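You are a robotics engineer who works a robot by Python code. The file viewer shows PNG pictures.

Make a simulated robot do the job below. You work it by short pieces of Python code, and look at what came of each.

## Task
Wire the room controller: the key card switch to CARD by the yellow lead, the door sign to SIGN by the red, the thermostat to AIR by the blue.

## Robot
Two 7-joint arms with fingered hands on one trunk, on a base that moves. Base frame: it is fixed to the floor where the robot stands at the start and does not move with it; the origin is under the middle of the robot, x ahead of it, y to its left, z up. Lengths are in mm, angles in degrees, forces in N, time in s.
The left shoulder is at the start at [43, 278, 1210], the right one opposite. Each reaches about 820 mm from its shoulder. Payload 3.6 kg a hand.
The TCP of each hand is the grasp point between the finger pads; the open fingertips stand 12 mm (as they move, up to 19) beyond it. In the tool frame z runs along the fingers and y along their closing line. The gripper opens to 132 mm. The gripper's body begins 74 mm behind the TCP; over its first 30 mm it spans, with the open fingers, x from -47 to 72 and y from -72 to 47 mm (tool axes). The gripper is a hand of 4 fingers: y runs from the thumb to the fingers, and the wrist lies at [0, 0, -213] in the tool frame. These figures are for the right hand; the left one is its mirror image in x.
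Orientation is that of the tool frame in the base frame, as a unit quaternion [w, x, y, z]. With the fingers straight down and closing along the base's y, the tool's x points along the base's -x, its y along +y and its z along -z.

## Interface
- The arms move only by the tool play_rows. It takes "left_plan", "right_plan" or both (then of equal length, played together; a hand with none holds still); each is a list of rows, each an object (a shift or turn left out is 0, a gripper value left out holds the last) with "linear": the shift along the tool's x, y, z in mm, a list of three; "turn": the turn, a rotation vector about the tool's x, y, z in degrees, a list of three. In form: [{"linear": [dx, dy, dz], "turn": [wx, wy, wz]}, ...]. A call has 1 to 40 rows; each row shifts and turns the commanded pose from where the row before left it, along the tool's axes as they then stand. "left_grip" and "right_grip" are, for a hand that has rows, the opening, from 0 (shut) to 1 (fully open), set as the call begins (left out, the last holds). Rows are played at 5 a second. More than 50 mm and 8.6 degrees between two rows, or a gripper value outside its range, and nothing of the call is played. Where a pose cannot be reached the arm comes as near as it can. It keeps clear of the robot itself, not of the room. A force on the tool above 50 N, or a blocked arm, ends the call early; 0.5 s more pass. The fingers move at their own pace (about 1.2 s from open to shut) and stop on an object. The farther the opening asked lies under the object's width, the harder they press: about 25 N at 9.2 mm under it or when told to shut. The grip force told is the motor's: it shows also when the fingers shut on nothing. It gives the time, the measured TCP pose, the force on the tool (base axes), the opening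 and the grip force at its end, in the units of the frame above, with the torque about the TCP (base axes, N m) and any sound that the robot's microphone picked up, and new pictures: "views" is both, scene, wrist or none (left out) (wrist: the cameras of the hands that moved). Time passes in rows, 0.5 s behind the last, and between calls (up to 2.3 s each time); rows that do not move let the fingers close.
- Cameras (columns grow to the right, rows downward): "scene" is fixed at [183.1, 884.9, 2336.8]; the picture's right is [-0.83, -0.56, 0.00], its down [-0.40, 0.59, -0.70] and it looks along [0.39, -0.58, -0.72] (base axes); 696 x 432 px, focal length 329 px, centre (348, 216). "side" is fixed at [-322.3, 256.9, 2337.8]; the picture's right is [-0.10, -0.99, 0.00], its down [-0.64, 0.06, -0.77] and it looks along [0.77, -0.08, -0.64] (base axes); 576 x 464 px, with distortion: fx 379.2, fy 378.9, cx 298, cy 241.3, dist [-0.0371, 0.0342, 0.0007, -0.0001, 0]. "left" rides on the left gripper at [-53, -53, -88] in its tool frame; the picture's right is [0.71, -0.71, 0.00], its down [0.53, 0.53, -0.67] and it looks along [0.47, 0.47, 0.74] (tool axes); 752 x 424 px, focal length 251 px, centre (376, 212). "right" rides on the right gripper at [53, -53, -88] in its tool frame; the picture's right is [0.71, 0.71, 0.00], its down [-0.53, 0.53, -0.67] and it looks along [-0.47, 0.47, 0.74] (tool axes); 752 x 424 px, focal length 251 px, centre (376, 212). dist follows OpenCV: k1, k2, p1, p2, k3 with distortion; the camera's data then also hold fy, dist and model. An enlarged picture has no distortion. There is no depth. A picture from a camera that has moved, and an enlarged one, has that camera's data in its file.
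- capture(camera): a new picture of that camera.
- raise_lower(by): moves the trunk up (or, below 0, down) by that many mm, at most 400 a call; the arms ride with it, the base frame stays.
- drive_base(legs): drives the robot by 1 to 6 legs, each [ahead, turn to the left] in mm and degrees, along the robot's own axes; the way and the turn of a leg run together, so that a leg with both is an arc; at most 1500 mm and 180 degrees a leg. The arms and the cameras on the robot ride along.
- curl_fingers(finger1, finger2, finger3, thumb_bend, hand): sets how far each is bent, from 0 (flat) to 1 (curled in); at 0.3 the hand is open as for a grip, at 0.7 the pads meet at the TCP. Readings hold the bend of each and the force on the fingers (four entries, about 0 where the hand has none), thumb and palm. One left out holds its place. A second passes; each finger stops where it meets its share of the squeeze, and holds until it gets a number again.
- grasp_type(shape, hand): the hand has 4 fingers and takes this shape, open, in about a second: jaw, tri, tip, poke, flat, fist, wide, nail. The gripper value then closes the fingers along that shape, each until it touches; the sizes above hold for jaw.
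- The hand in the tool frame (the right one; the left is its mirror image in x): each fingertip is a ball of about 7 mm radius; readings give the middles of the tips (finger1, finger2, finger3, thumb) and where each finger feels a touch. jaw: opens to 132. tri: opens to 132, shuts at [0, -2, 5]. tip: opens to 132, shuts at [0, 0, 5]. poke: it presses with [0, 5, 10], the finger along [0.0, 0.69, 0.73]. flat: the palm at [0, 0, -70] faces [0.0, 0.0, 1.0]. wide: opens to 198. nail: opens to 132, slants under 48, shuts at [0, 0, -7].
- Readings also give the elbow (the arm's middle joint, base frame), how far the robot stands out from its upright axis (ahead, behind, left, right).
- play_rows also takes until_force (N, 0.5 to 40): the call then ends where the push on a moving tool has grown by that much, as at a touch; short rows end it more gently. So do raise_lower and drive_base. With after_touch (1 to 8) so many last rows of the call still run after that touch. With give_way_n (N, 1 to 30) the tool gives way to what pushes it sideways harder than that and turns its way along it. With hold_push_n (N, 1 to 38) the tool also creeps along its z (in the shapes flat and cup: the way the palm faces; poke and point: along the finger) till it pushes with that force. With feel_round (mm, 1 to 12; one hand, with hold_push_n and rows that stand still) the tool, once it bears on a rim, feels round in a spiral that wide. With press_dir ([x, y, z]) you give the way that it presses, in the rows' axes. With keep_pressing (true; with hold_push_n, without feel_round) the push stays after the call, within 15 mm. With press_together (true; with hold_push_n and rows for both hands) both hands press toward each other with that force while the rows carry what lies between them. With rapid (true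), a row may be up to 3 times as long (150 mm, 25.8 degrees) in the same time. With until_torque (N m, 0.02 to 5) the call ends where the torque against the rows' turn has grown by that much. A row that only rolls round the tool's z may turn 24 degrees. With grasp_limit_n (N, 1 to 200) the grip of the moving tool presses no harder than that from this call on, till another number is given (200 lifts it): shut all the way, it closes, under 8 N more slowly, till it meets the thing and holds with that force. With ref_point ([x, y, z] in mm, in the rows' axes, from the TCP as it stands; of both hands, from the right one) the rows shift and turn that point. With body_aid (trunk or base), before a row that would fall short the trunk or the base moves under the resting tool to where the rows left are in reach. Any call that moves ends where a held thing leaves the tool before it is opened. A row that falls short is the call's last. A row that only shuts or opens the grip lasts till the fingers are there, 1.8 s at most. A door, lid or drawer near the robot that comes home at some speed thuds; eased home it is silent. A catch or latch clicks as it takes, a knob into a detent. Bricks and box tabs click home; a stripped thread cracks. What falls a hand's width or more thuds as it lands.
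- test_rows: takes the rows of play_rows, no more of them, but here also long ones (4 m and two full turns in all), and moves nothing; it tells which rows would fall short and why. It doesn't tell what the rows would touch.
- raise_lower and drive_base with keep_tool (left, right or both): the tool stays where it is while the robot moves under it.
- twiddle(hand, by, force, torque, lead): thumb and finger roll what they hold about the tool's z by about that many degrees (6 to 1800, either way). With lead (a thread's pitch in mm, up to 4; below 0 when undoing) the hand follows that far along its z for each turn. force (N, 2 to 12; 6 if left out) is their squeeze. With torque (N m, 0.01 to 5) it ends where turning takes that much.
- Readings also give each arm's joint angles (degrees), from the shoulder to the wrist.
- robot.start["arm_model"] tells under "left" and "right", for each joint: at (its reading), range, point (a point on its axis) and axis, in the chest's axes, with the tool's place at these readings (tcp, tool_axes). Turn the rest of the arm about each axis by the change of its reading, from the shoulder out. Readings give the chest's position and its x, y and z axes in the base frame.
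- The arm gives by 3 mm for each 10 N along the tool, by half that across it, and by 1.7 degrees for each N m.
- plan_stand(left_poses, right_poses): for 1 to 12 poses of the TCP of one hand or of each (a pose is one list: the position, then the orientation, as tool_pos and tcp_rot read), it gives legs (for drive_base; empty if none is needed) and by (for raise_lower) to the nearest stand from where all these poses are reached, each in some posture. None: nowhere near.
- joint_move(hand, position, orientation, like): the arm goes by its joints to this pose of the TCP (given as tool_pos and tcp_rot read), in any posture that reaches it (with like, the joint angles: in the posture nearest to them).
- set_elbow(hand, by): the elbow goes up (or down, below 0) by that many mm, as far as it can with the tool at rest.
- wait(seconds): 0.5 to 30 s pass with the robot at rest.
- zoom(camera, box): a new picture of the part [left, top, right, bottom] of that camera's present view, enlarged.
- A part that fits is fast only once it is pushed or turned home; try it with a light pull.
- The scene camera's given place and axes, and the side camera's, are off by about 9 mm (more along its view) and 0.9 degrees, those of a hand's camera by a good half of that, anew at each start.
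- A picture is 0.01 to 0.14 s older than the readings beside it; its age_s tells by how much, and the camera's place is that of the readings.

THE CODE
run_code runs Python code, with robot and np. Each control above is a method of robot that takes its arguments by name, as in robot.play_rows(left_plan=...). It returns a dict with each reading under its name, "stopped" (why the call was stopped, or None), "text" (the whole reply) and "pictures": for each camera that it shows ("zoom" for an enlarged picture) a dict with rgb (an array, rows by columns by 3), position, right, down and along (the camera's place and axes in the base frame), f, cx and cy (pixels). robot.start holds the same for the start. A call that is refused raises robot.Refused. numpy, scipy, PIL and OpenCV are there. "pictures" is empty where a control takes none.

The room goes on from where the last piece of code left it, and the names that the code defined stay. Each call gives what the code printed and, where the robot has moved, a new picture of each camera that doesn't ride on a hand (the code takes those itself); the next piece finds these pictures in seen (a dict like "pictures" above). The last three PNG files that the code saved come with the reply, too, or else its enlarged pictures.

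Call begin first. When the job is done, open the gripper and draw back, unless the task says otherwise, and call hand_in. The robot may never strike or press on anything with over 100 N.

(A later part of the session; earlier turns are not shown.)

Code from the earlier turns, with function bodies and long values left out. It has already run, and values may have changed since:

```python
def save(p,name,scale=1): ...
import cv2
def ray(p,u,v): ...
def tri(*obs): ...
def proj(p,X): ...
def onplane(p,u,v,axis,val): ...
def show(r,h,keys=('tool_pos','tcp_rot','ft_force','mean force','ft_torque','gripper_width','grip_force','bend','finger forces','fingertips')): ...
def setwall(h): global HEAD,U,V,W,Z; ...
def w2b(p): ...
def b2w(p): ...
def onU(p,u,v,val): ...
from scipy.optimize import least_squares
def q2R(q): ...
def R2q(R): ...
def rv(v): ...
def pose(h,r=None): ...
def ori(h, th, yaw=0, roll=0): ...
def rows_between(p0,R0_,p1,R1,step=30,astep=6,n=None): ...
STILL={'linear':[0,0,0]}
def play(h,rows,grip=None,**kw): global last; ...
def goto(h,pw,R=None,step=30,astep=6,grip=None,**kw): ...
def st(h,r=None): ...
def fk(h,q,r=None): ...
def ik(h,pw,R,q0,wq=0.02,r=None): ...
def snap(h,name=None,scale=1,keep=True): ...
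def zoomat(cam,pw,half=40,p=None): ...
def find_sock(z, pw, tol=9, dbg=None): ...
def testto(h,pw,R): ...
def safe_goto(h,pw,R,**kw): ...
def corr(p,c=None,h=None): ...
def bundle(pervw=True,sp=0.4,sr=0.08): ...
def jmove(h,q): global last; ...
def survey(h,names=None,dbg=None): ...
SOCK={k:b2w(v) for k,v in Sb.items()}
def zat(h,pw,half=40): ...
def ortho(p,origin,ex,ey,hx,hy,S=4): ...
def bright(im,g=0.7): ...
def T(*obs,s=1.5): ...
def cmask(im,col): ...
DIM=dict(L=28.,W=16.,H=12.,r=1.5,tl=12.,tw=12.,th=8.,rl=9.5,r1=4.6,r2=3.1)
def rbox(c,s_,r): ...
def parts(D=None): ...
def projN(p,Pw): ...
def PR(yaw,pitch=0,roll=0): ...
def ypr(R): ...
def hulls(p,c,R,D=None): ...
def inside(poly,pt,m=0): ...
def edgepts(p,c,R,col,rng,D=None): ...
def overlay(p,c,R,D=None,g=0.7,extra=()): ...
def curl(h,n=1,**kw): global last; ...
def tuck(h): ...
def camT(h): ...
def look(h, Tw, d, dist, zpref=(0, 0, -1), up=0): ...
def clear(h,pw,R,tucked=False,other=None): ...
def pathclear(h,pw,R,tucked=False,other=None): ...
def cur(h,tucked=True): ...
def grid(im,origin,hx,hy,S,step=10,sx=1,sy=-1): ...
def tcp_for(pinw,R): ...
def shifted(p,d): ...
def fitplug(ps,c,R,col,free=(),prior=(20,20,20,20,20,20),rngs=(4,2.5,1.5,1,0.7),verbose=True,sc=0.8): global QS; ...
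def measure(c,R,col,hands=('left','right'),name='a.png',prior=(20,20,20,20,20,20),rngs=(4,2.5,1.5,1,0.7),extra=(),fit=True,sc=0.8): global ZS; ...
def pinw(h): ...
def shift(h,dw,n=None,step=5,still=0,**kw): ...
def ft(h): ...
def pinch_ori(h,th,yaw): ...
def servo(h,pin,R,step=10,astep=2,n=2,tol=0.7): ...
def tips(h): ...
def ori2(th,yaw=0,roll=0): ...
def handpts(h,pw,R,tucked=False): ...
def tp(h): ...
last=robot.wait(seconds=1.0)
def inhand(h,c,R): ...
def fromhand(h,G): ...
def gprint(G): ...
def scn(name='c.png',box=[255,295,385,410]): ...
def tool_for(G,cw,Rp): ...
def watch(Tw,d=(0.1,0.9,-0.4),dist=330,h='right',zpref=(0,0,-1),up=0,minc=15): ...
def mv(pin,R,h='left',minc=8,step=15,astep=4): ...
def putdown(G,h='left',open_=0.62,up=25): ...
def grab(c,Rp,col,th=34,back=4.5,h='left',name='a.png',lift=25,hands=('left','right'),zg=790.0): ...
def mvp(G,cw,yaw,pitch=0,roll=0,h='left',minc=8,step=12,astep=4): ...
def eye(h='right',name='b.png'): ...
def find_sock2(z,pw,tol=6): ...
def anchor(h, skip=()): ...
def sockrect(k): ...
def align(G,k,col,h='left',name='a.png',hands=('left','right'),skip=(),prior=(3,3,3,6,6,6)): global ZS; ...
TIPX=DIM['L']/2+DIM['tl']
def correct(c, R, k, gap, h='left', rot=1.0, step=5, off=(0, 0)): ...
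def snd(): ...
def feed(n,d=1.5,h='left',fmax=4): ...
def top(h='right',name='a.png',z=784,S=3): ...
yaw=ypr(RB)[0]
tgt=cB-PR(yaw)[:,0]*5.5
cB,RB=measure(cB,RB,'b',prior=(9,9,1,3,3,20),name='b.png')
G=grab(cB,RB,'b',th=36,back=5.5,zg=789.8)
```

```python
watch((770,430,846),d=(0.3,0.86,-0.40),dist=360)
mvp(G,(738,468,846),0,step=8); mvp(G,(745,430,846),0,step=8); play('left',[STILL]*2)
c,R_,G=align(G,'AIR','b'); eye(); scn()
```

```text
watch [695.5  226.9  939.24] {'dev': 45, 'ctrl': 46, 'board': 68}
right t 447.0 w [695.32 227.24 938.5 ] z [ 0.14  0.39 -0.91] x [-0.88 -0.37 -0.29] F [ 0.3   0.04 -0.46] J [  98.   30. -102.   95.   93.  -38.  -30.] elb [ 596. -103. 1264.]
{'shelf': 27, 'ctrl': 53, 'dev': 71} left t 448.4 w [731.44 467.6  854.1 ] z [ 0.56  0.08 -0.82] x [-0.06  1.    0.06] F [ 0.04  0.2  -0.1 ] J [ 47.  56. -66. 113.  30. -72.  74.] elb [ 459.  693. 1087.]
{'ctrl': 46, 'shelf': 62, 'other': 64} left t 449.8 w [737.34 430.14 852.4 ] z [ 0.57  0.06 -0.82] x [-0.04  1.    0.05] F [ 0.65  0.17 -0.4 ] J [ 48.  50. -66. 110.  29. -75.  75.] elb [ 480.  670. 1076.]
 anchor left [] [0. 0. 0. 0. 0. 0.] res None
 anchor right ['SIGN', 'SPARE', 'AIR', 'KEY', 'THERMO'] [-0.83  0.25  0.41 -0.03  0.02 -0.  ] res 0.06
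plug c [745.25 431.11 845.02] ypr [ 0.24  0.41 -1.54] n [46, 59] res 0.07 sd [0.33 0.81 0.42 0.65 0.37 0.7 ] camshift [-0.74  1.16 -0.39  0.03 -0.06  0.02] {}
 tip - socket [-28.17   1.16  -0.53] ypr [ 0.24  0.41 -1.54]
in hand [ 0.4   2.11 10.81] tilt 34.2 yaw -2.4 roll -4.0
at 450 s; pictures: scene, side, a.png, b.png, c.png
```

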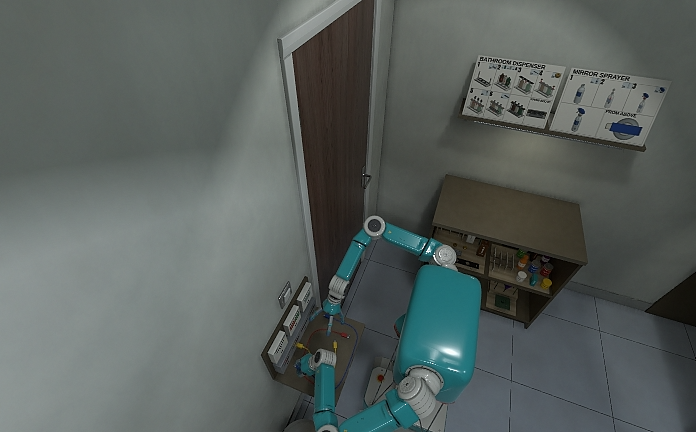

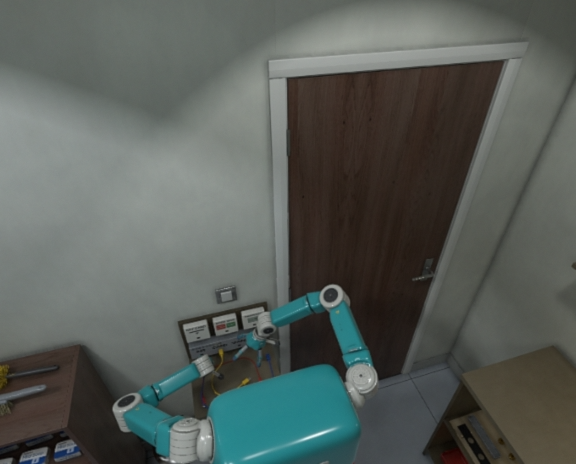

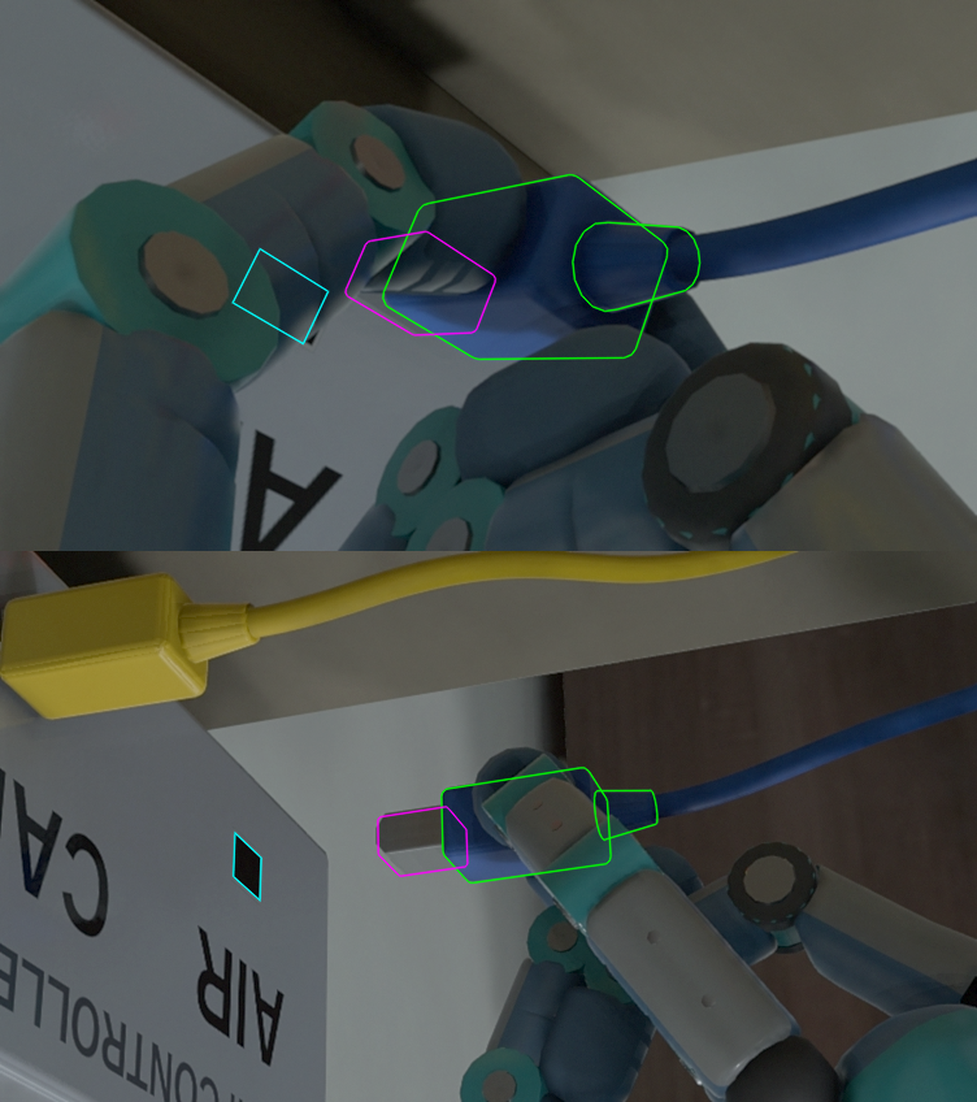

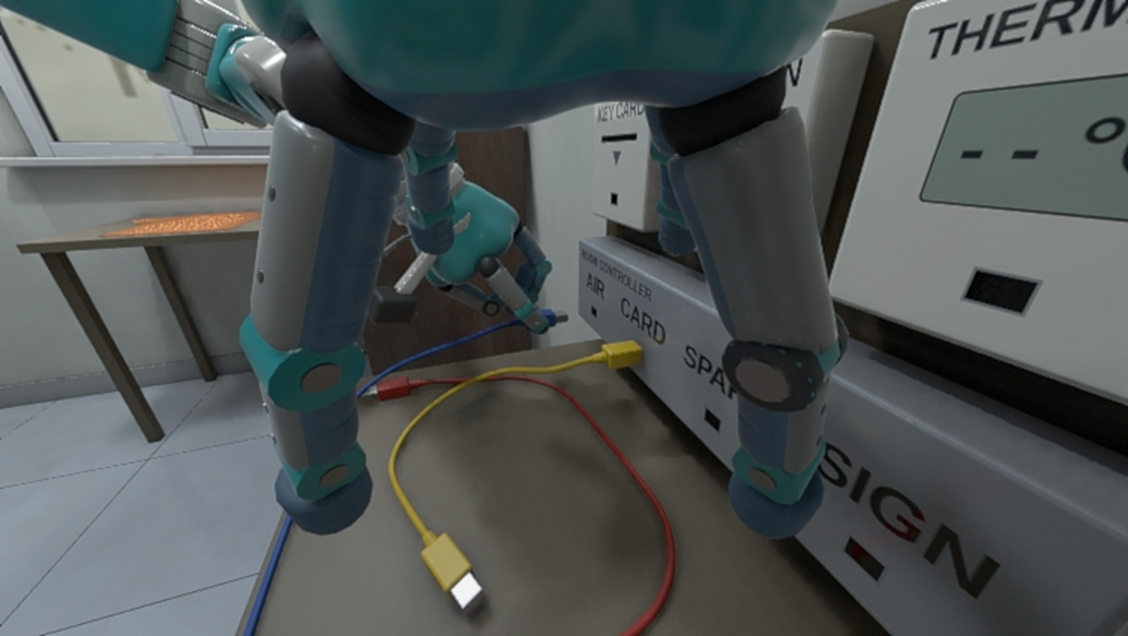

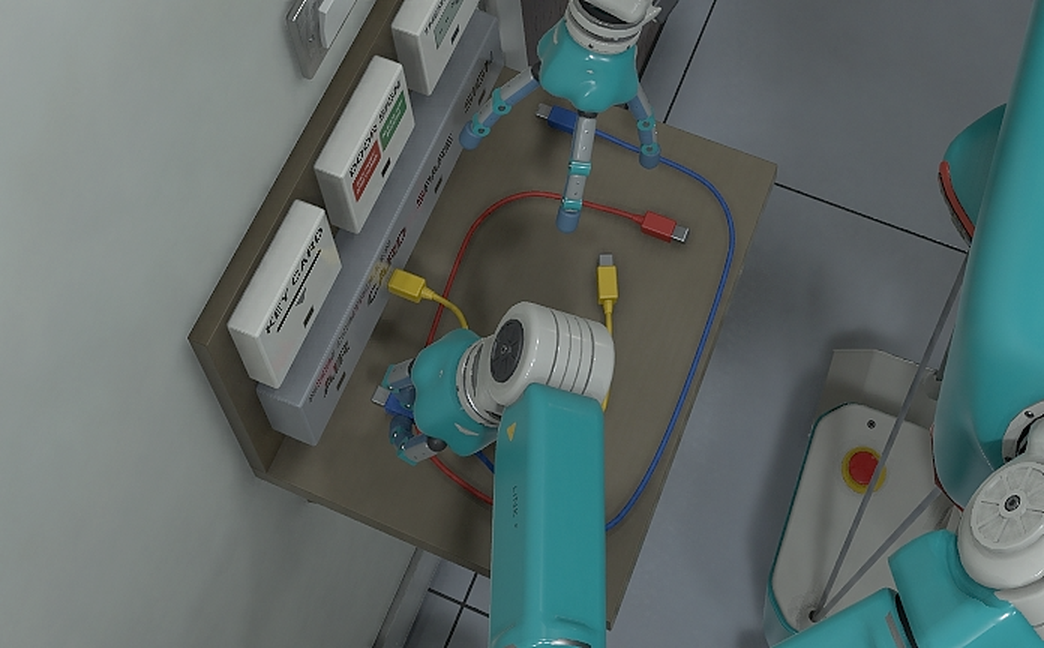

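```python
correct(c,R_,'AIR',7)
c,R_,G=align(G,'AIR','b')
def closeup(z,pw,name,half=90,k=5,c=None,R=None,extra=()):
    q=dict(z);uv=proj(z,w2b(pw));x0,y0=int(uv[0]-half),int(uv[1]-half)
    M=np.float32([[k,0,-x0*k+(k-1)/2],[0,k,-y0*k+(k-1)/2]]);q['rgb']=cv2.warpAffine(z['rgb'],M,(2*half*k,2*half*k),flags=cv2.INTER_CUBIC)
    q.update(f=z['f']*k,cx=(z['cx']-x0)*k,cy=(z['cy']-y0)*k);im=overlay(q,c,R,g=0.55,extra=extra)
    if name: save(im,name)
    return im
save(np.hstack([closeup(z,SOCK['AIR'],None,70,5,c,R_,[sockrect('AIR')]) for z in ZS]),'b.png')
```

```text
anchor left [] [0. 0. 0. 0. 0. 0.] res None
 anchor right ['SIGN', 'SPARE', 'AIR', 'KEY', 'THERMO'] [-0.91  0.16  0.41 -0.02  0.02 -0.  ] res 0.06
plug c [765.83 430.83 845.39] ypr [-0.5   0.47  0.17] n [48, 61] res 0.1 sd [0.36 0.79 0.41 0.69 0.38 0.71] camshift [-0.02  1.54 -0.69  0.   -0.08  0.04] {}
 tip - socket [-7.59  0.53 -0.13] ypr [-0.5   0.47  0.17]
in hand [ 0.82  1.8  11.26] tilt 33.7 yaw -2.8 roll -4.1
at 452 s; pictures: scene, side, a.png, b.png
```

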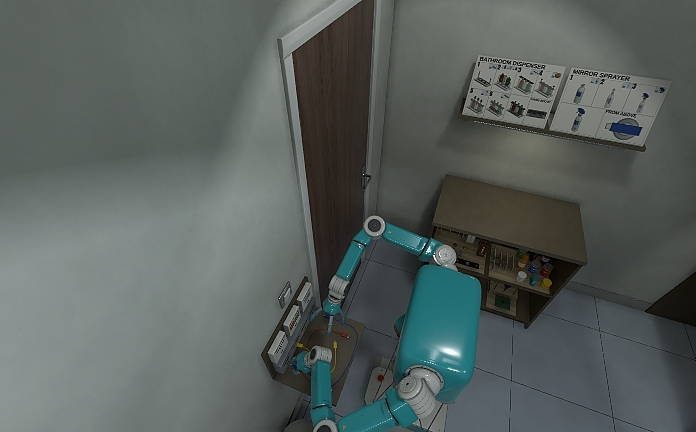

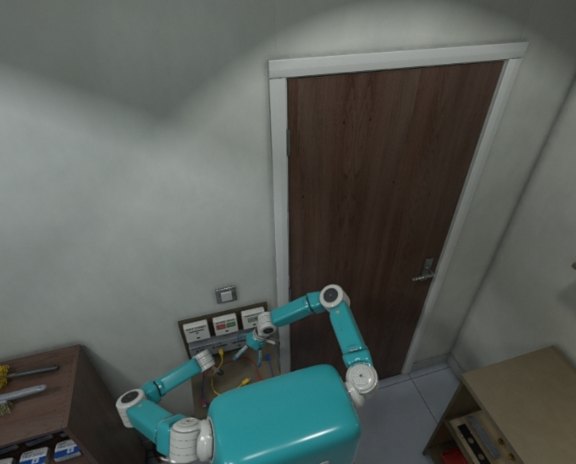

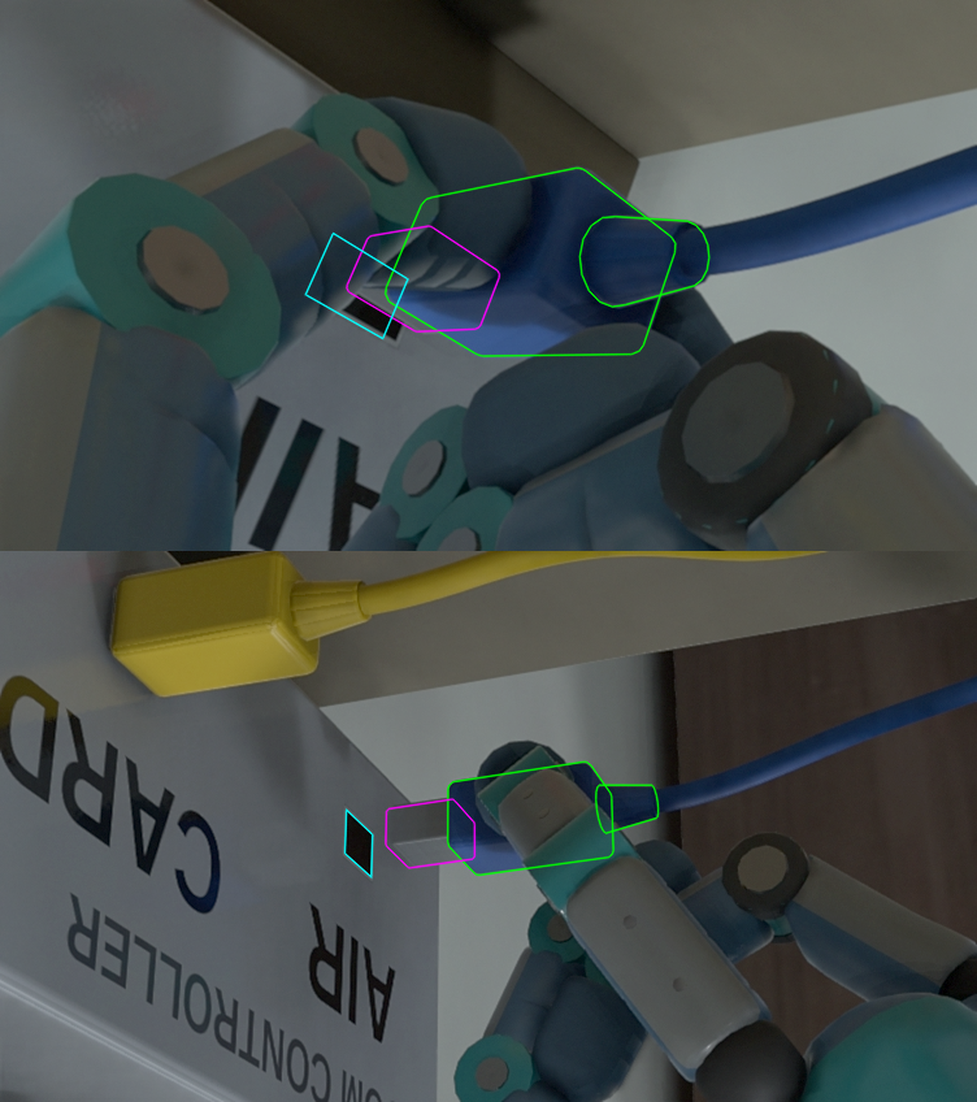

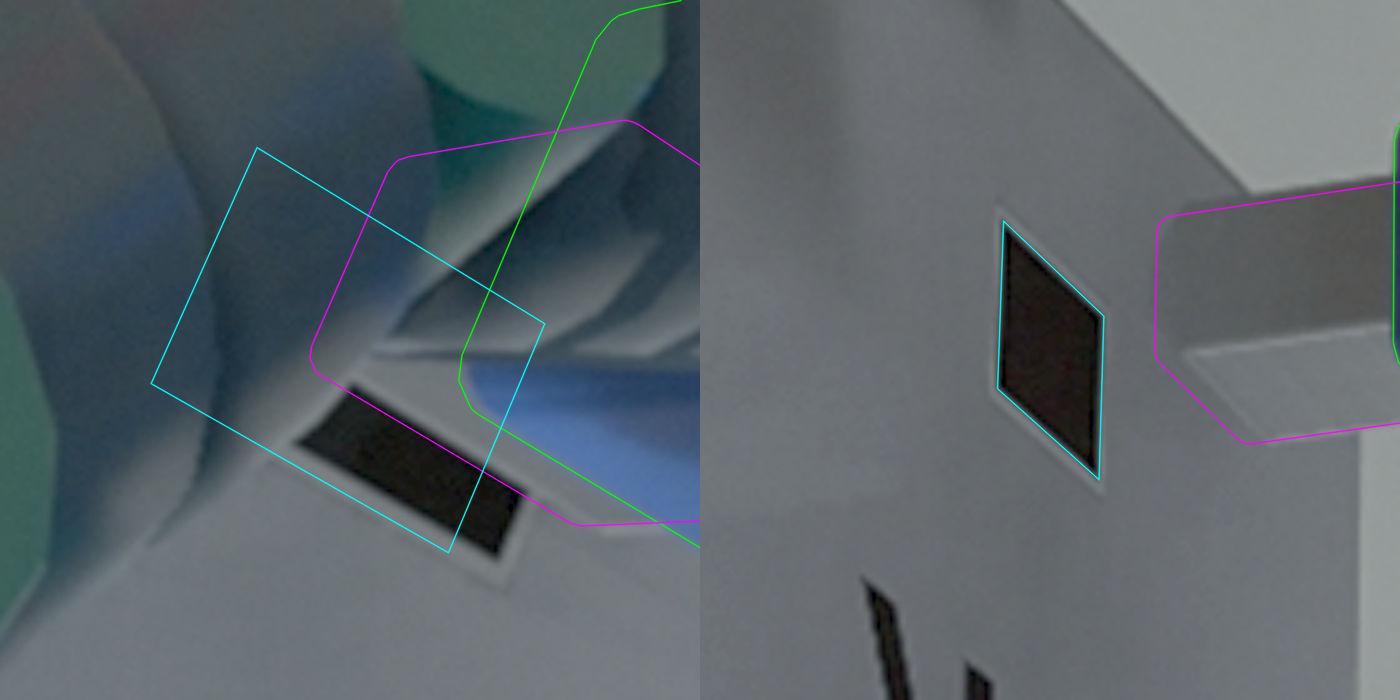

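```python
def find_corner(z,pw,dbg=None):
    S=10;hw=12;g=np.arange(-hw*S,hw*S+1)/S
    vv,zz=np.meshgrid(-g,-g);P=np.stack([np.zeros_like(vv),vv,zz],-1)+np.array(pw)
    D=P@W.T-z['position'];dep=D@z['along']
    mx=(z['cx']+z['f']*(D@z['right'])/dep-0.5).astype(np.float32);my=(z['cy']+z['f']*(D@z['down'])/dep-0.5).astype(np.float32)
    im=cv2.remap(z['rgb'],mx,my,cv2.INTER_LINEAR,borderValue=(128,128,128))
    gr=cv2.GaussianBlur(im.astype(np.float32).max(2),(0,0),1.0)
    face=np.median(gr[:40,:140]); lo=gr[55:115,35:120].min()
    if lo>0.5*face: return None
    m=(gr<lo+0.3*(face-lo)).astype(np.uint8); m=cv2.morphologyEx(m,cv2.MORPH_OPEN,np.ones((3,3),np.uint8))
    n,lab,stt,cen=cv2.connectedComponentsWithStats(m,connectivity=4);best=None
    for i in range(1,n):
        x0,y0=stt[i,0],stt[i,1];d=np.hypot(x0/S-hw+6.2,y0/S-hw+4.35)
        if d<3.2 and stt[i,4]>150 and (best is None or d<best[0]): best=(d,i,x0,y0)
    if best is None: return None
    _,i,x0,y0=best;B=lab==i
    rows=[np.argmax(B[y]) for y in range(y0+4,y0+12) if B[y].any()];cols=[np.argmax(B[:,x]) for x in range(x0+4,x0+25) if B[:,x].any()]
    if len(rows)<4 or len(cols)<8: return None
    x=np.median(rows)-1.2;y=np.median(cols)-1.2
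    return proj(z,W@(np.array(pw)+[0,hw-x/S,hw-y/S])),(hw-x/S,hw-y/S)
CORN=np.array([0,6.3,4.45])
def anchor(h,skip=(),target=None):
    p=corr(snap(h,keep=False));ob=[]
    for k in SOCK:
        if k in skip: continue
        c=proj(p,w2b(SOCK[k]));dep=(w2b(SOCK[k])-p['position'])@p['along']
        if dep<20 or not(15<c[0]<737 and 15<c[1]<409): continue
        z=corr(zoomat(h,SOCK[k],float(np.clip(22*251/dep,36,80)),p));uv=find_sock2(z,SOCK[k])
        if uv is not None: ob.append((k,z,uv,SOCK[k]))
        elif k==target and h=='left':
            f=find_corner(z,SOCK[k])
            if f is not None: ob.append((k+'-corner %.1f %.1f'%f[1],z,f[0],SOCK[k]+CORN))
    def ap(z,x):
        q=dict(z);Rr=rv(x[3:]);q.update(position=z['position']+W@x[:3],right=Rr@z['right'],down=Rr@z['down'],along=Rr@z['along']);return q
    def f(x):
        res=[]
        for k,z,uv,X in ob:
            dep=np.linalg.norm(w2b(X)-z['position']);res+=list((proj(ap(z,x),w2b(X))-uv)/z['f']*dep/0.15)
        return np.r_[res,x[:3]/0.9,x[3:]/0.1]
    s_=least_squares(f,np.zeros(6)); print(' anchor',h,[o[0] for o in ob],s_.x,'res',round(float(np.abs(s_.fun[:-6]).max()*.15),2) if ob else None)
    return p,(lambda z:ap(z,s_.x)),len(ob)
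def align(G,k,col,h='left',name='a.png',hands=('left','right'),skip=(),prior=(3,3,3,6,6,6),close=False):
    c,R=fromhand(h,G);zs=[];sc=[]
    for hh in hands:
        p,ap,n=anchor(hh,skip,k);dep=(w2b(c)-p['position'])@p['along']
        zs.append(ap(corr(zoomat(hh,c+R[:,0]*8,float(np.clip(30*251/dep,36,90)),p))));sc.append({0:0.9,1:0.2}.get(n,0.15))
    c,R,_=fitplug(zs,c,R,col,prior=prior,rngs=(3,2,1.5,1,0.7),sc=sc)
    global ZS;ZS=QS
    if name: save(np.vstack([overlay(z,c,R,extra=[sockrect(k)]) for z in QS]),name,1.3)
    if close: save(np.hstack([closeup(z,SOCK[k],None,70,5,c,R,[sockrect(k)]) for z in QS]),'b.png')
    tip=c+R[:,0]*TIPX; print(' tip - socket',tip-SOCK[k],'ypr',ypr(R))
    G2=inhand(h,c,R); gprint(G2); return c,R,G2
c,R_,G=align(G,'AIR','b',close=True,name=None)
```

```text
anchor left ['AIR-corner 6.8 4.6'] [ 0.15 -0.38 -0.2  -0.01  0.   -0.01] res 0.01
 anchor right ['SIGN', 'SPARE', 'AIR', 'KEY', 'THERMO'] [-0.91  0.17  0.42 -0.02  0.02 -0.  ] res 0.06
plug c [764.99 428.49 846.36] ypr [ 0.2  -0.02 -0.48] n [43, 59] res 0.1 sd [0.24 0.36 0.21 0.7  0.34 0.7 ] camshift [-0.1   0.18  0.08  0.06 -0.09 -0.05] {}
 tip - socket [-8.44 -1.49  0.61] ypr [ 0.2  -0.02 -0.48]
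in hand [-1.41  1.66  9.78] tilt 34.2 yaw -2.1 roll -4.7
at 452 s; pictures: b.png
```

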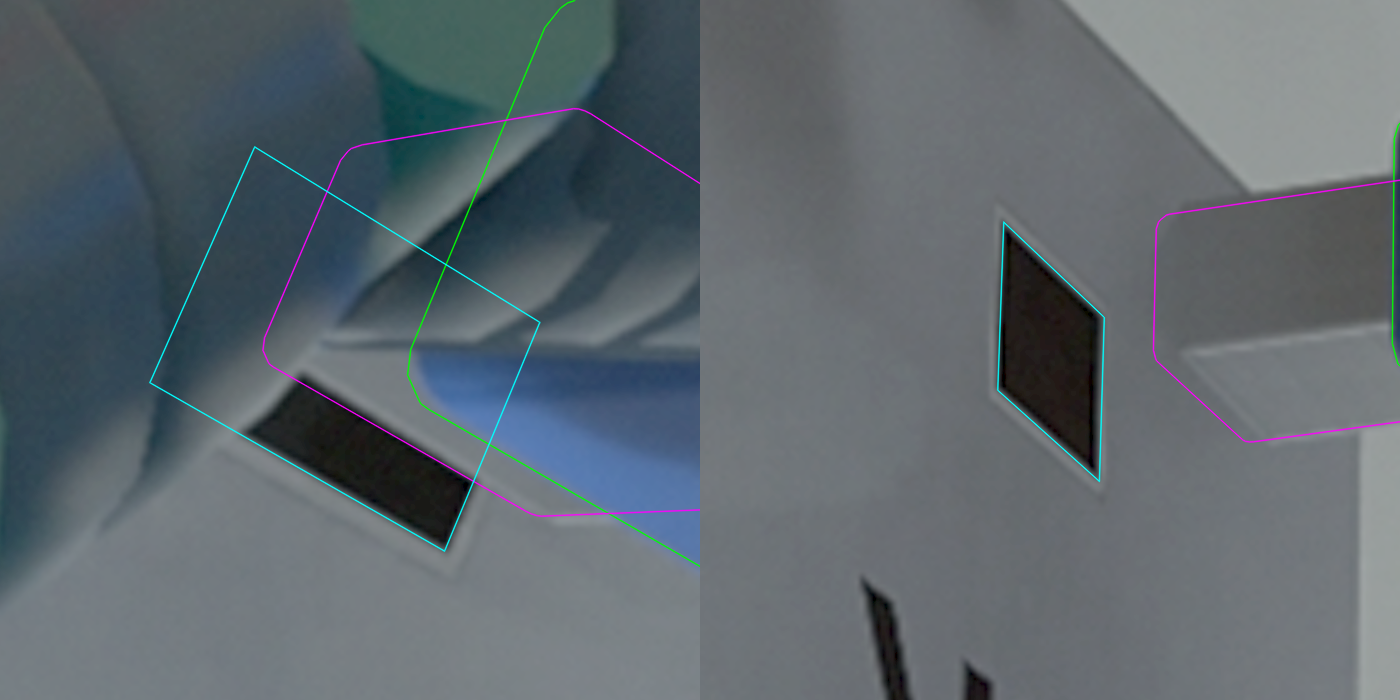

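```python
shift('left',(5.4,1.2,-0.6),n=3,still=3)
c,R_,G=align(G,'AIR','b',close=True,name=None)
```

```text
anchor left [] [0. 0. 0. 0. 0. 0.] res None
 anchor right ['SIGN', 'SPARE', 'KEY', 'THERMO'] [-1.    0.25  0.4  -0.03  0.01 -0.02] res 0.07
plug c [771.44 432.11 846.08] ypr [-0.2   0.38 -0.23] n [43, 61] res 0.11 sd [0.37 0.83 0.41 0.71 0.4  0.77] camshift [-0.87  1.28 -1.35  0.02 -0.05  0.04] {}
 tip - socket [-1.98  1.95  0.51] ypr [-0.2   0.38 -0.23]
in hand [ 2.29  1.29 10.69] tilt 33.8 yaw -2.5 roll -4.5
at 453 s; pictures: scene, side, b.png
```

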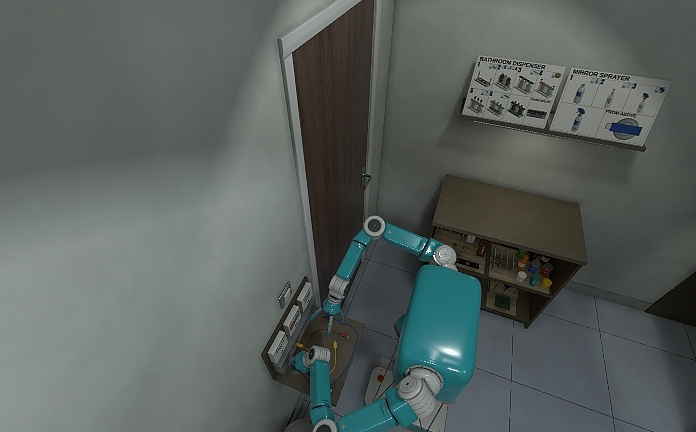

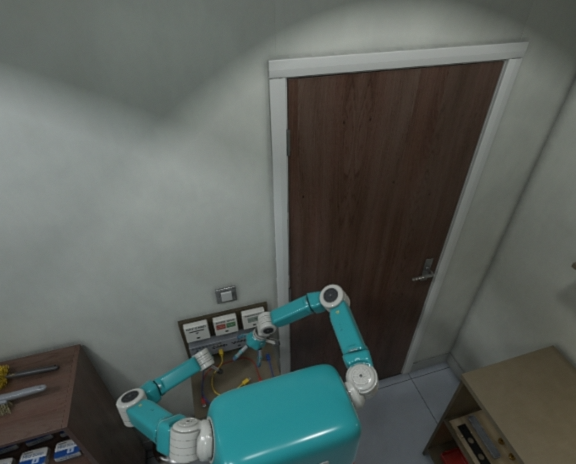

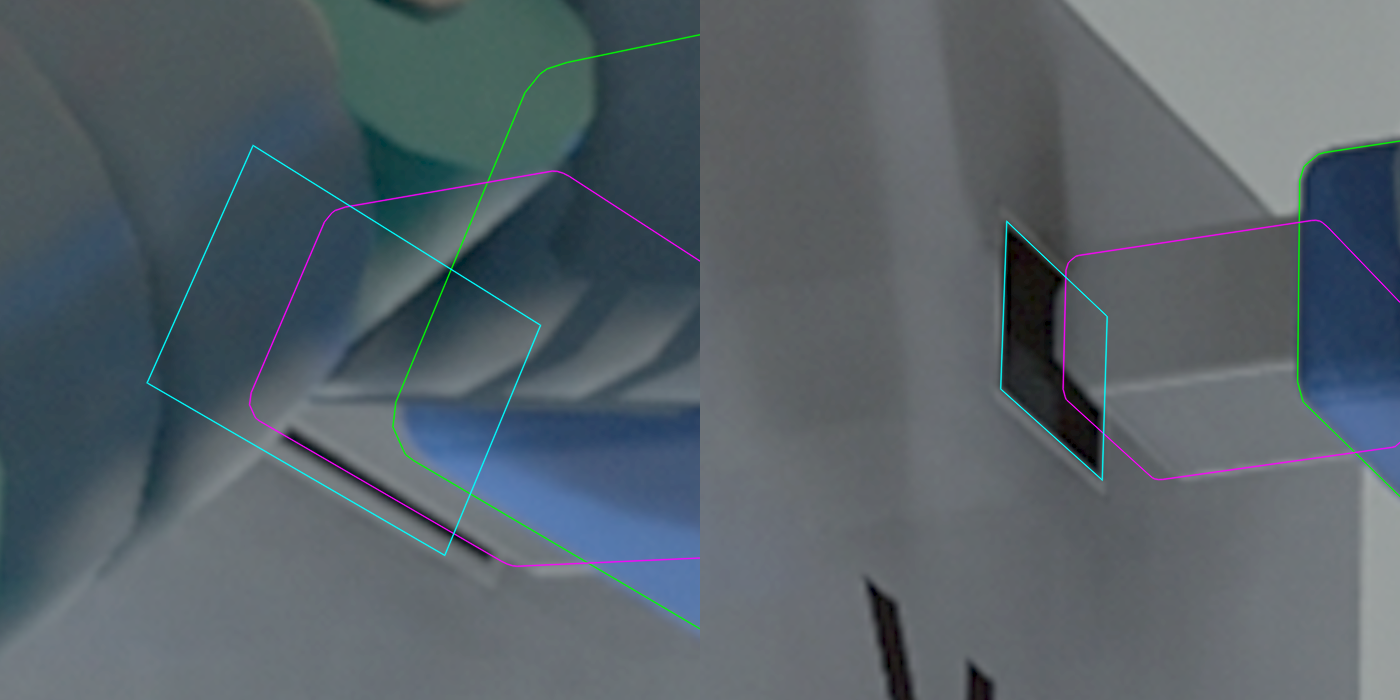

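```python
feed(9,d=1.5,fmax=5.5); tp('left')
c,R_,G2=align(G,'AIR','b')
```

```text
0 pin [768.65 429.99 849.98] F [ 0.06 -0.   -0.36] ff [7.5, 0.0, 7.6, 0.0, 0.0, 0.0] []
1 pin [769.69 430.07 850.48] F [-0.17  0.11 -0.5 ] ff [7.5, 0.0, 7.6, 0.0, 0.0, 0.1] []
2 pin [770.75 429.75 849.58] F [ 0.14 -0.07 -0.17] ff [7.7, 0.0, 7.7, 0.0, 0.0, 0.0] []
3 pin [770.64 429.26 848.88] F [-1.23  0.11 -0.1 ] ff [7.6, 0.0, 7.7, 0.0, 0.0, 0.0] []
4 pin [772.38 429.28 849.97] F [-2.66  0.25 -0.08] ff [7.5, 0.1, 8.0, 0.0, 0.1, 0.0] []
5 pin [773.32 430.82 848.57] F [-3.62  0.06 -0.08] ff [7.8, 0.1, 8.0, 0.0, 0.0, 0.0] []
6 pin [774.25 429.9  848.97] F [-4.93  0.73  0.27] ff [7.7, 0.1, 8.4, 0.0, 0.1, 0.0] []
7 pin [777.16 429.6  848.18] F [-4.14  1.19  0.04] ff [7.4, 0.1, 8.4, 0.1, 0.1, 0.0] []
8 pin [777.09 429.8  848.07] F [-5.54  1.02 -0.16] ff [7.5, 0.1, 8.5, 0.0, 0.0, 0.1] []
pin [777.09 429.8  848.07] F [-5.54  1.02 -0.16] f1 [-13.0, -0.7, 4.6] f3 [12.0, 0.3, 4.6] ff [7.5, 0.1, 8.5, 0.0, 0.0, 0.1] [[-8.2, -0.4, 4.0], None, [7.8, -0.5, 4.7], None]
 anchor left [] [0. 0. 0. 0. 0. 0.] res None
 anchor right ['SIGN', 'SPARE', 'KEY', 'THERMO'] [-0.89  0.26  0.34 -0.02  0.02 -0.01] res 0.04
plug c [780.83 430.55 846.19] ypr [ 0.59 -1.11 -0.04] n [41, 55] res 0.11 sd [0.38 0.81 0.4  0.76 0.42 0.87] camshift [-0.26  1.56 -0.45  0.01 -0.04  0.01] {}
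 tip - socket [ 7.4   0.76 -0.08] ypr [ 0.59 -1.11 -0.04]
in hand [0.46 2.05 8.7 ] tilt 35.1 yaw -1.6 roll -4.2
at 463 s; pictures: scene, side, a.png
```

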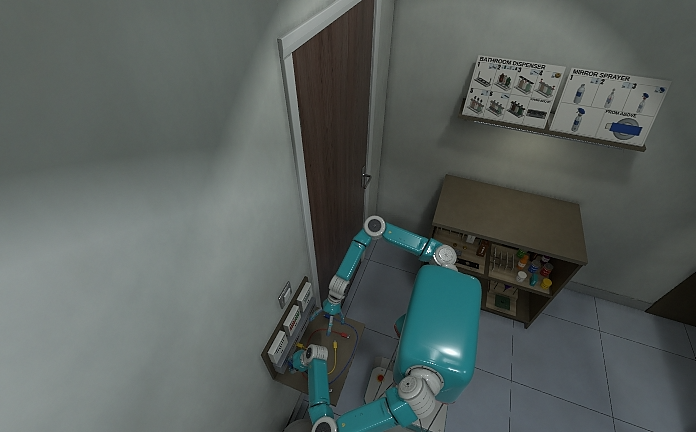

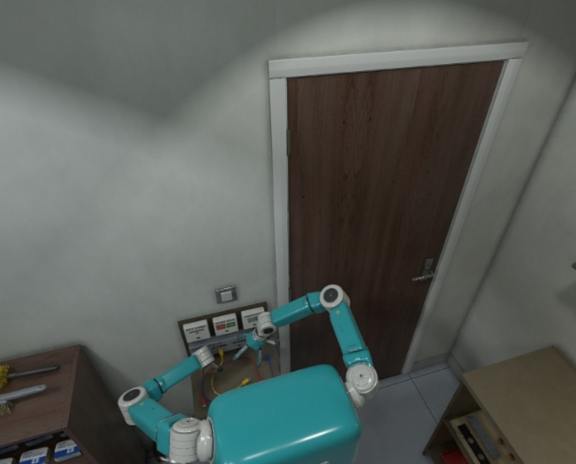

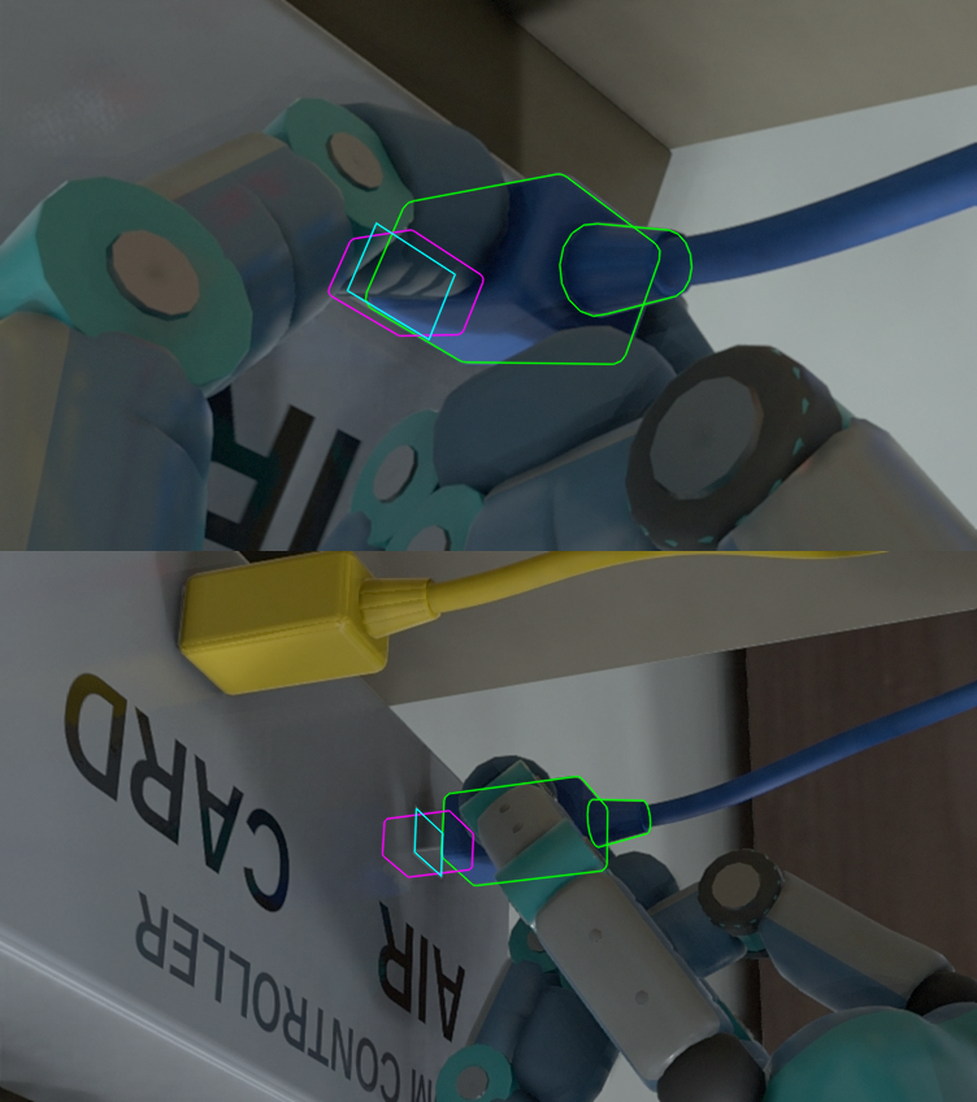

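```python
def feed(n,d=1.5,h='left',fmax=4,comply=0.35):
    dv=np.zeros(3)
    for i in range(n):
        shift(h,np.array([d,0,0])+dv,n=1,still=4); F=b2w(last[h+'_mean force']); s_=snd()
        print(i,'pin',pinw(h),'F',F,'ff',last[h+'_finger forces'],s_)
        dv=np.array([0,F[1],F[2]])*comply*(np.abs(np.array([0,F[1],F[2]]))>0.6); dv=np.clip(dv,-0.5,0.5)
        if s_: return True
        if np.linalg.norm(F)>fmax or last['stopped'] or last[h+'_finger forces'][1]>1: break
    return False
shift('left',(0,0.4,0),still=1)
ok=feed(9,d=1.2,fmax=11); tp('left')
c,R_,G2=align(G2,'AIR','b')
```

```text
0 pin [777.46 429.62 847.67] F [-6.09  1.09  0.11] ff [7.4, 0.0, 8.7, 0.0, 0.1, 0.0] []
1 pin [778.85 429.95 850.26] F [-7.15  1.01 -0.06] ff [7.8, 0.0, 8.8, 0.0, 0.1, 0.0] []
2 pin [780.28 429.42 847.26] F [-7.81 -0.07  0.33] ff [8.4, 0.0, 8.8, 0.0, 0.0, 0.0] []
3 pin [779.89 429.01 848.07] F [-5.2  -0.01 -0.45] ff [7.4, 0.1, 7.7, 0.0, 0.0, 0.0] []
4 pin [780.01 429.08 848.37] F [-5.29  0.11 -1.23] ff [7.5, 0.0, 7.4, 0.0, 0.0, 0.0] []
5 pin [780.46 429.29 848.17] F [-6.71 -0.04  0.11] ff [7.9, 0.0, 7.6, 0.0, 0.1, 0.0] []
6 pin [785.38 429.27 849.08] F [-6.68  0.53 -0.13] ff [7.1, 0.0, 7.0, 0.1, 0.1, 0.0] []
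7 pin [785.5  429.34 849.08] F [-8.03 -0.54  0.24] ff [7.4, 0.0, 7.0, 0.0, 0.1, 0.0] []
8 pin [785.7  429.29 848.98] F [-10.98   0.15   0.42] ff [7.4, 0.0, 7.3, 0.0, 0.1, 0.0] []
pin [785.7  429.29 848.98] F [-10.98   0.15   0.42] f1 [-10.6, 0.2, 3.0] f3 [10.6, -0.5, 5.6] ff [7.4, 0.0, 7.3, 0.0, 0.1, 0.0] [[-7.9, 0.1, 2.6], None, [8.1, 0.4, 5.2], None]
 anchor left [] [0. 0. 0. 0. 0. 0.] res None
 anchor right ['SIGN', 'SPARE', 'KEY', 'THERMO'] [-0.17  0.24  0.12 -0.06 -0.03  0.01] res 0.06
plug c [783.29 431.45 846.01] ypr [-1.86 -0.45  0.08] n [41, 40] res 0.07 sd [0.44 0.93 0.45 1.4  0.64 1.35] camshift [-0.46  1.13  0.14  0.03 -0.03 -0.  ] {}
 tip - socket [9.85 0.5  0.06] ypr [-1.86 -0.45  0.08]
in hand [ 2.03 -3.69  6.26] tilt 34.8 yaw -3.9 roll -3.9
at 474 s; pictures: scene, side, a.png
```

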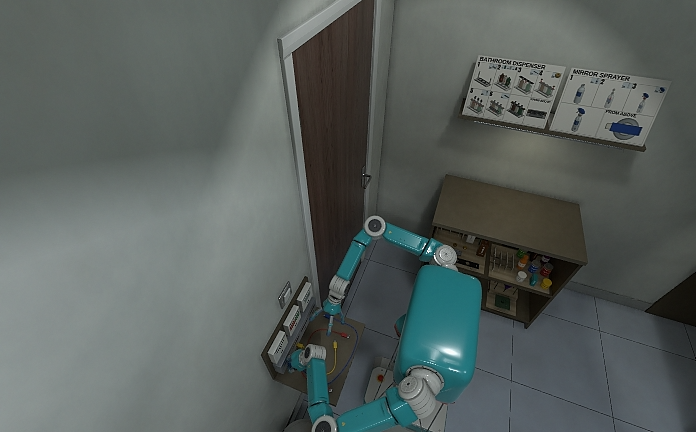

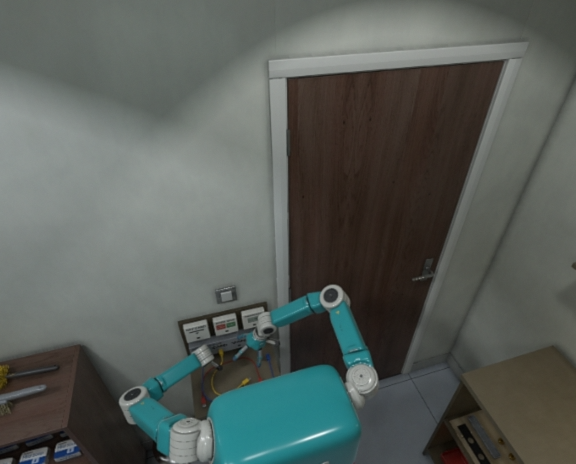

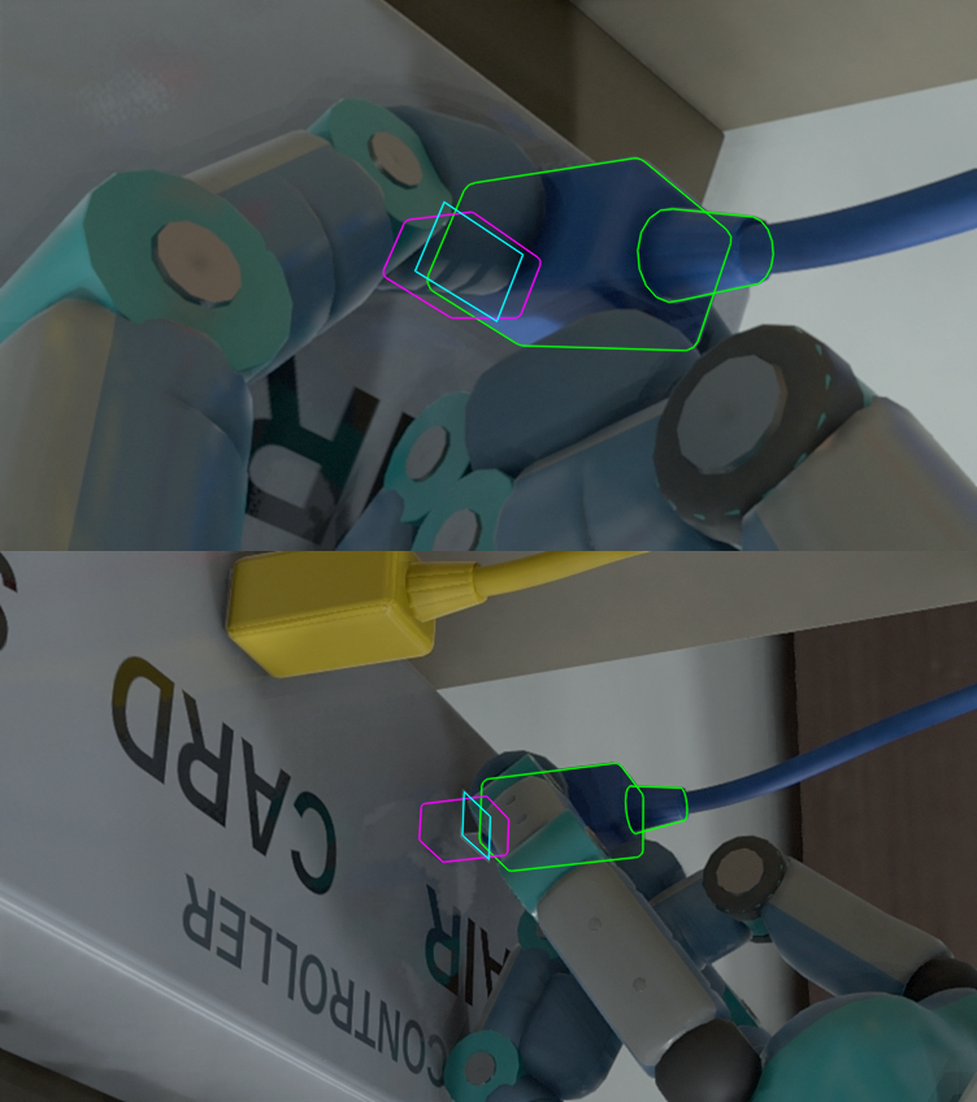

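```python
def seat(c,k,col,h='left',relax=3,th=36):
    shift(h,(-relax,0,0),n=2,still=2)
    curl(h,1,finger1=0.62,finger3=0.62)
    pin=np.array([c[0]-0.6-DIM['L']/2-9.5,SOCK[k][1],SOCK[k][2]+0.2])
    servo(h,[pin[0],pin[1],pinw(h)[2]],ori2(th,0),step=4,astep=1); 
    # average a few readings for the pinch's place
    ps=[pinw(h)];tot=np.zeros(3)
    for i in range(4):
        d=(pin-(np.mean(ps,0)+tot))*(1 if i else 0.8); shift(h,d,still=2); tot+=d; ps.append(pinw(h)-tot)
    c,R_,G2=align(inhand(h,c,PR(0)),k,col,name=None)
    print('pinch est',np.mean(ps,0)+tot,'want',pin)
    curl(h,1,finger1=0.66,finger3=0.66); curl(h,1,finger1=0.69,finger3=0.69); tp(h); curl(h,1,finger1=0.73,finger3=0.73); tp(h)
    ok=feed(12,d=1.2,fmax=17,comply=0.0); tp(h)
    if ok: feed(1,d=1.0,fmax=17,comply=0.0)
    shift(h,(-4,0,0),n=2,still=2); curl(h,1,finger1=0.6,finger3=0.6); shift(h,(-4,0,0),n=2,still=2)
    cc=np.array(SOCK[k])-[DIM['L']/2+(0 if ok else 3),0,0]
    return (ok,)+align(inhand(h,cc,PR(0)),k,col)
ok,c,R_,G2=seat(c,'AIR','b',relax=5)
```

```text
pin [759.12 430.72 848.16] want [759.11 430.07 849.19]
 anchor left [] [0. 0. 0. 0. 0. 0.] res None
 anchor right ['SIGN', 'SPARE', 'KEY', 'THERMO'] [ 0.15 -0.16  0.95 -0.08 -0.01 -0.04] res 0.06
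plug c [783.23 432.31 845.53] ypr [-1.98 -0.12 -0.82] n [58, 80] res 0.05 sd [0.37 0.77 0.38 0.48 0.33 0.6 ] camshift [-0.2   0.83 -1.24  0.01 -0.03  0.04] {}
 tip - socket [ 9.79  1.3  -0.27] ypr [-1.98 -0.12 -0.82]
in hand [ 2.13 19.13 19.2 ] tilt 36.2 yaw -2.0 roll -0.9
pinch est [759.17 430.08 845.91] want [759.11 430.07 845.94]
pin [759.43 430.25 845.76] F [-0.01  0.22 -0.08] f1 [-8.6, 0.2, 5.2] f3 [9.0, 0.0, 5.9] ff [0.3, 0.1, 0.6, 0.1, 0.0, 0.0] [[-2.7, 2.3, 4.1], None, [2.5, 2.1, 3.9], None]
pin [759.72 430.18 845.26] F [ 0.49 -0.09  0.34] f1 [-5.9, 0.4, 3.7] f3 [8.0, -0.2, 4.9] ff [4.7, 0.0, 4.8, 0.1, 0.0, 0.0] [[-2.8, 3.0, 2.9], None, [4.2, 1.7, 3.3], None]
0 pin [760.45 430.24 844.35] F [-1.85 -0.11 -0.21] ff [6.4, 0.1, 5.2, 0.1, 0.0, 0.0] []
1 pin [760.57 430.31 844.26] F [-4.75 -0.57  0.03] ff [8.3, 0.0, 5.4, 0.0, 0.1, 0.0] []
2 pin [760.86 429.83 843.84] F [-6.14  0.   -0.01] ff [8.1, 0.1, 5.6, 0.0, 0.0, 0.0] []
3 pin [761.22 429.67 844.84] F [-6.93  0.21  0.04] ff [8.4, 0.0, 6.4, 0.0, 0.0, 0.1] []
4 pin [761.29 429.54 844.83] F [-8.7  -0.25 -0.24] ff [9.0, 0.0, 6.9, 0.0, 0.0, 0.0] []
5 pin [761.61 429.57 844.53] F [-9.97  0.15 -0.08] ff [9.7, 0.0, 7.0, 0.0, 0.0, 0.1] []
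6 pin [761.06 429.48 844.03] F [-10.34  -0.35  -0.02] ff [9.4, 0.0, 8.0, 0.0, 0.0, 0.0] []
7 pin [761.22 429.24 843.93] F [-12.62   0.05   0.1 ] ff [9.9, 0.0, 9.6, 0.0, 0.0, 0.1] []
8 pin [761.52 429.28 843.62] F [-16.51  -0.23  -0.06] ff [11.8, 0.1, 11.0, 0.0, 0.0, 0.1] []
9 pin [763.12 428.63 843.02] F [-18.22  -0.15  -0.23] ff [13.8, 0.0, 11.6, 0.0, 0.0, 0.1] []
pin [763.12 428.63 843.02] F [-18.22  -0.15  -0.23] f1 [-4.5, 0.1, 4.1] f3 [6.8, -0.3, 4.1] ff [13.8, 0.0, 11.6, 0.0, 0.0, 0.1] [[-3.6, 3.8, 5.0], None, [4.9, 3.0, 5.3], None]
 anchor left [] [0. 0. 0. 0. 0. 0.] res None
 anchor right ['SIGN', 'SPARE', 'KEY', 'THERMO'] [ 0.24 -0.15  0.84 -0.07 -0.01 -0.03] res 0.05
plug c [783.09 431.54 846.06] ypr [-1.23 -0.91 -1.43] n [53, 71] res 0.04 sd [0.4  0.83 0.41 0.52 0.34 0.57] camshift [-0.54  0.95 -0.04  0.02 -0.03  0.  ] {}
 tip - socket [ 9.66  0.89 -0.11] ypr [-1.23 -0.91 -1.43]
in hand [ 1.16 14.96 16.46] tilt 36.9 yaw -1.3 roll -1.6
at 502 s; pictures: scene, side, a.png
```

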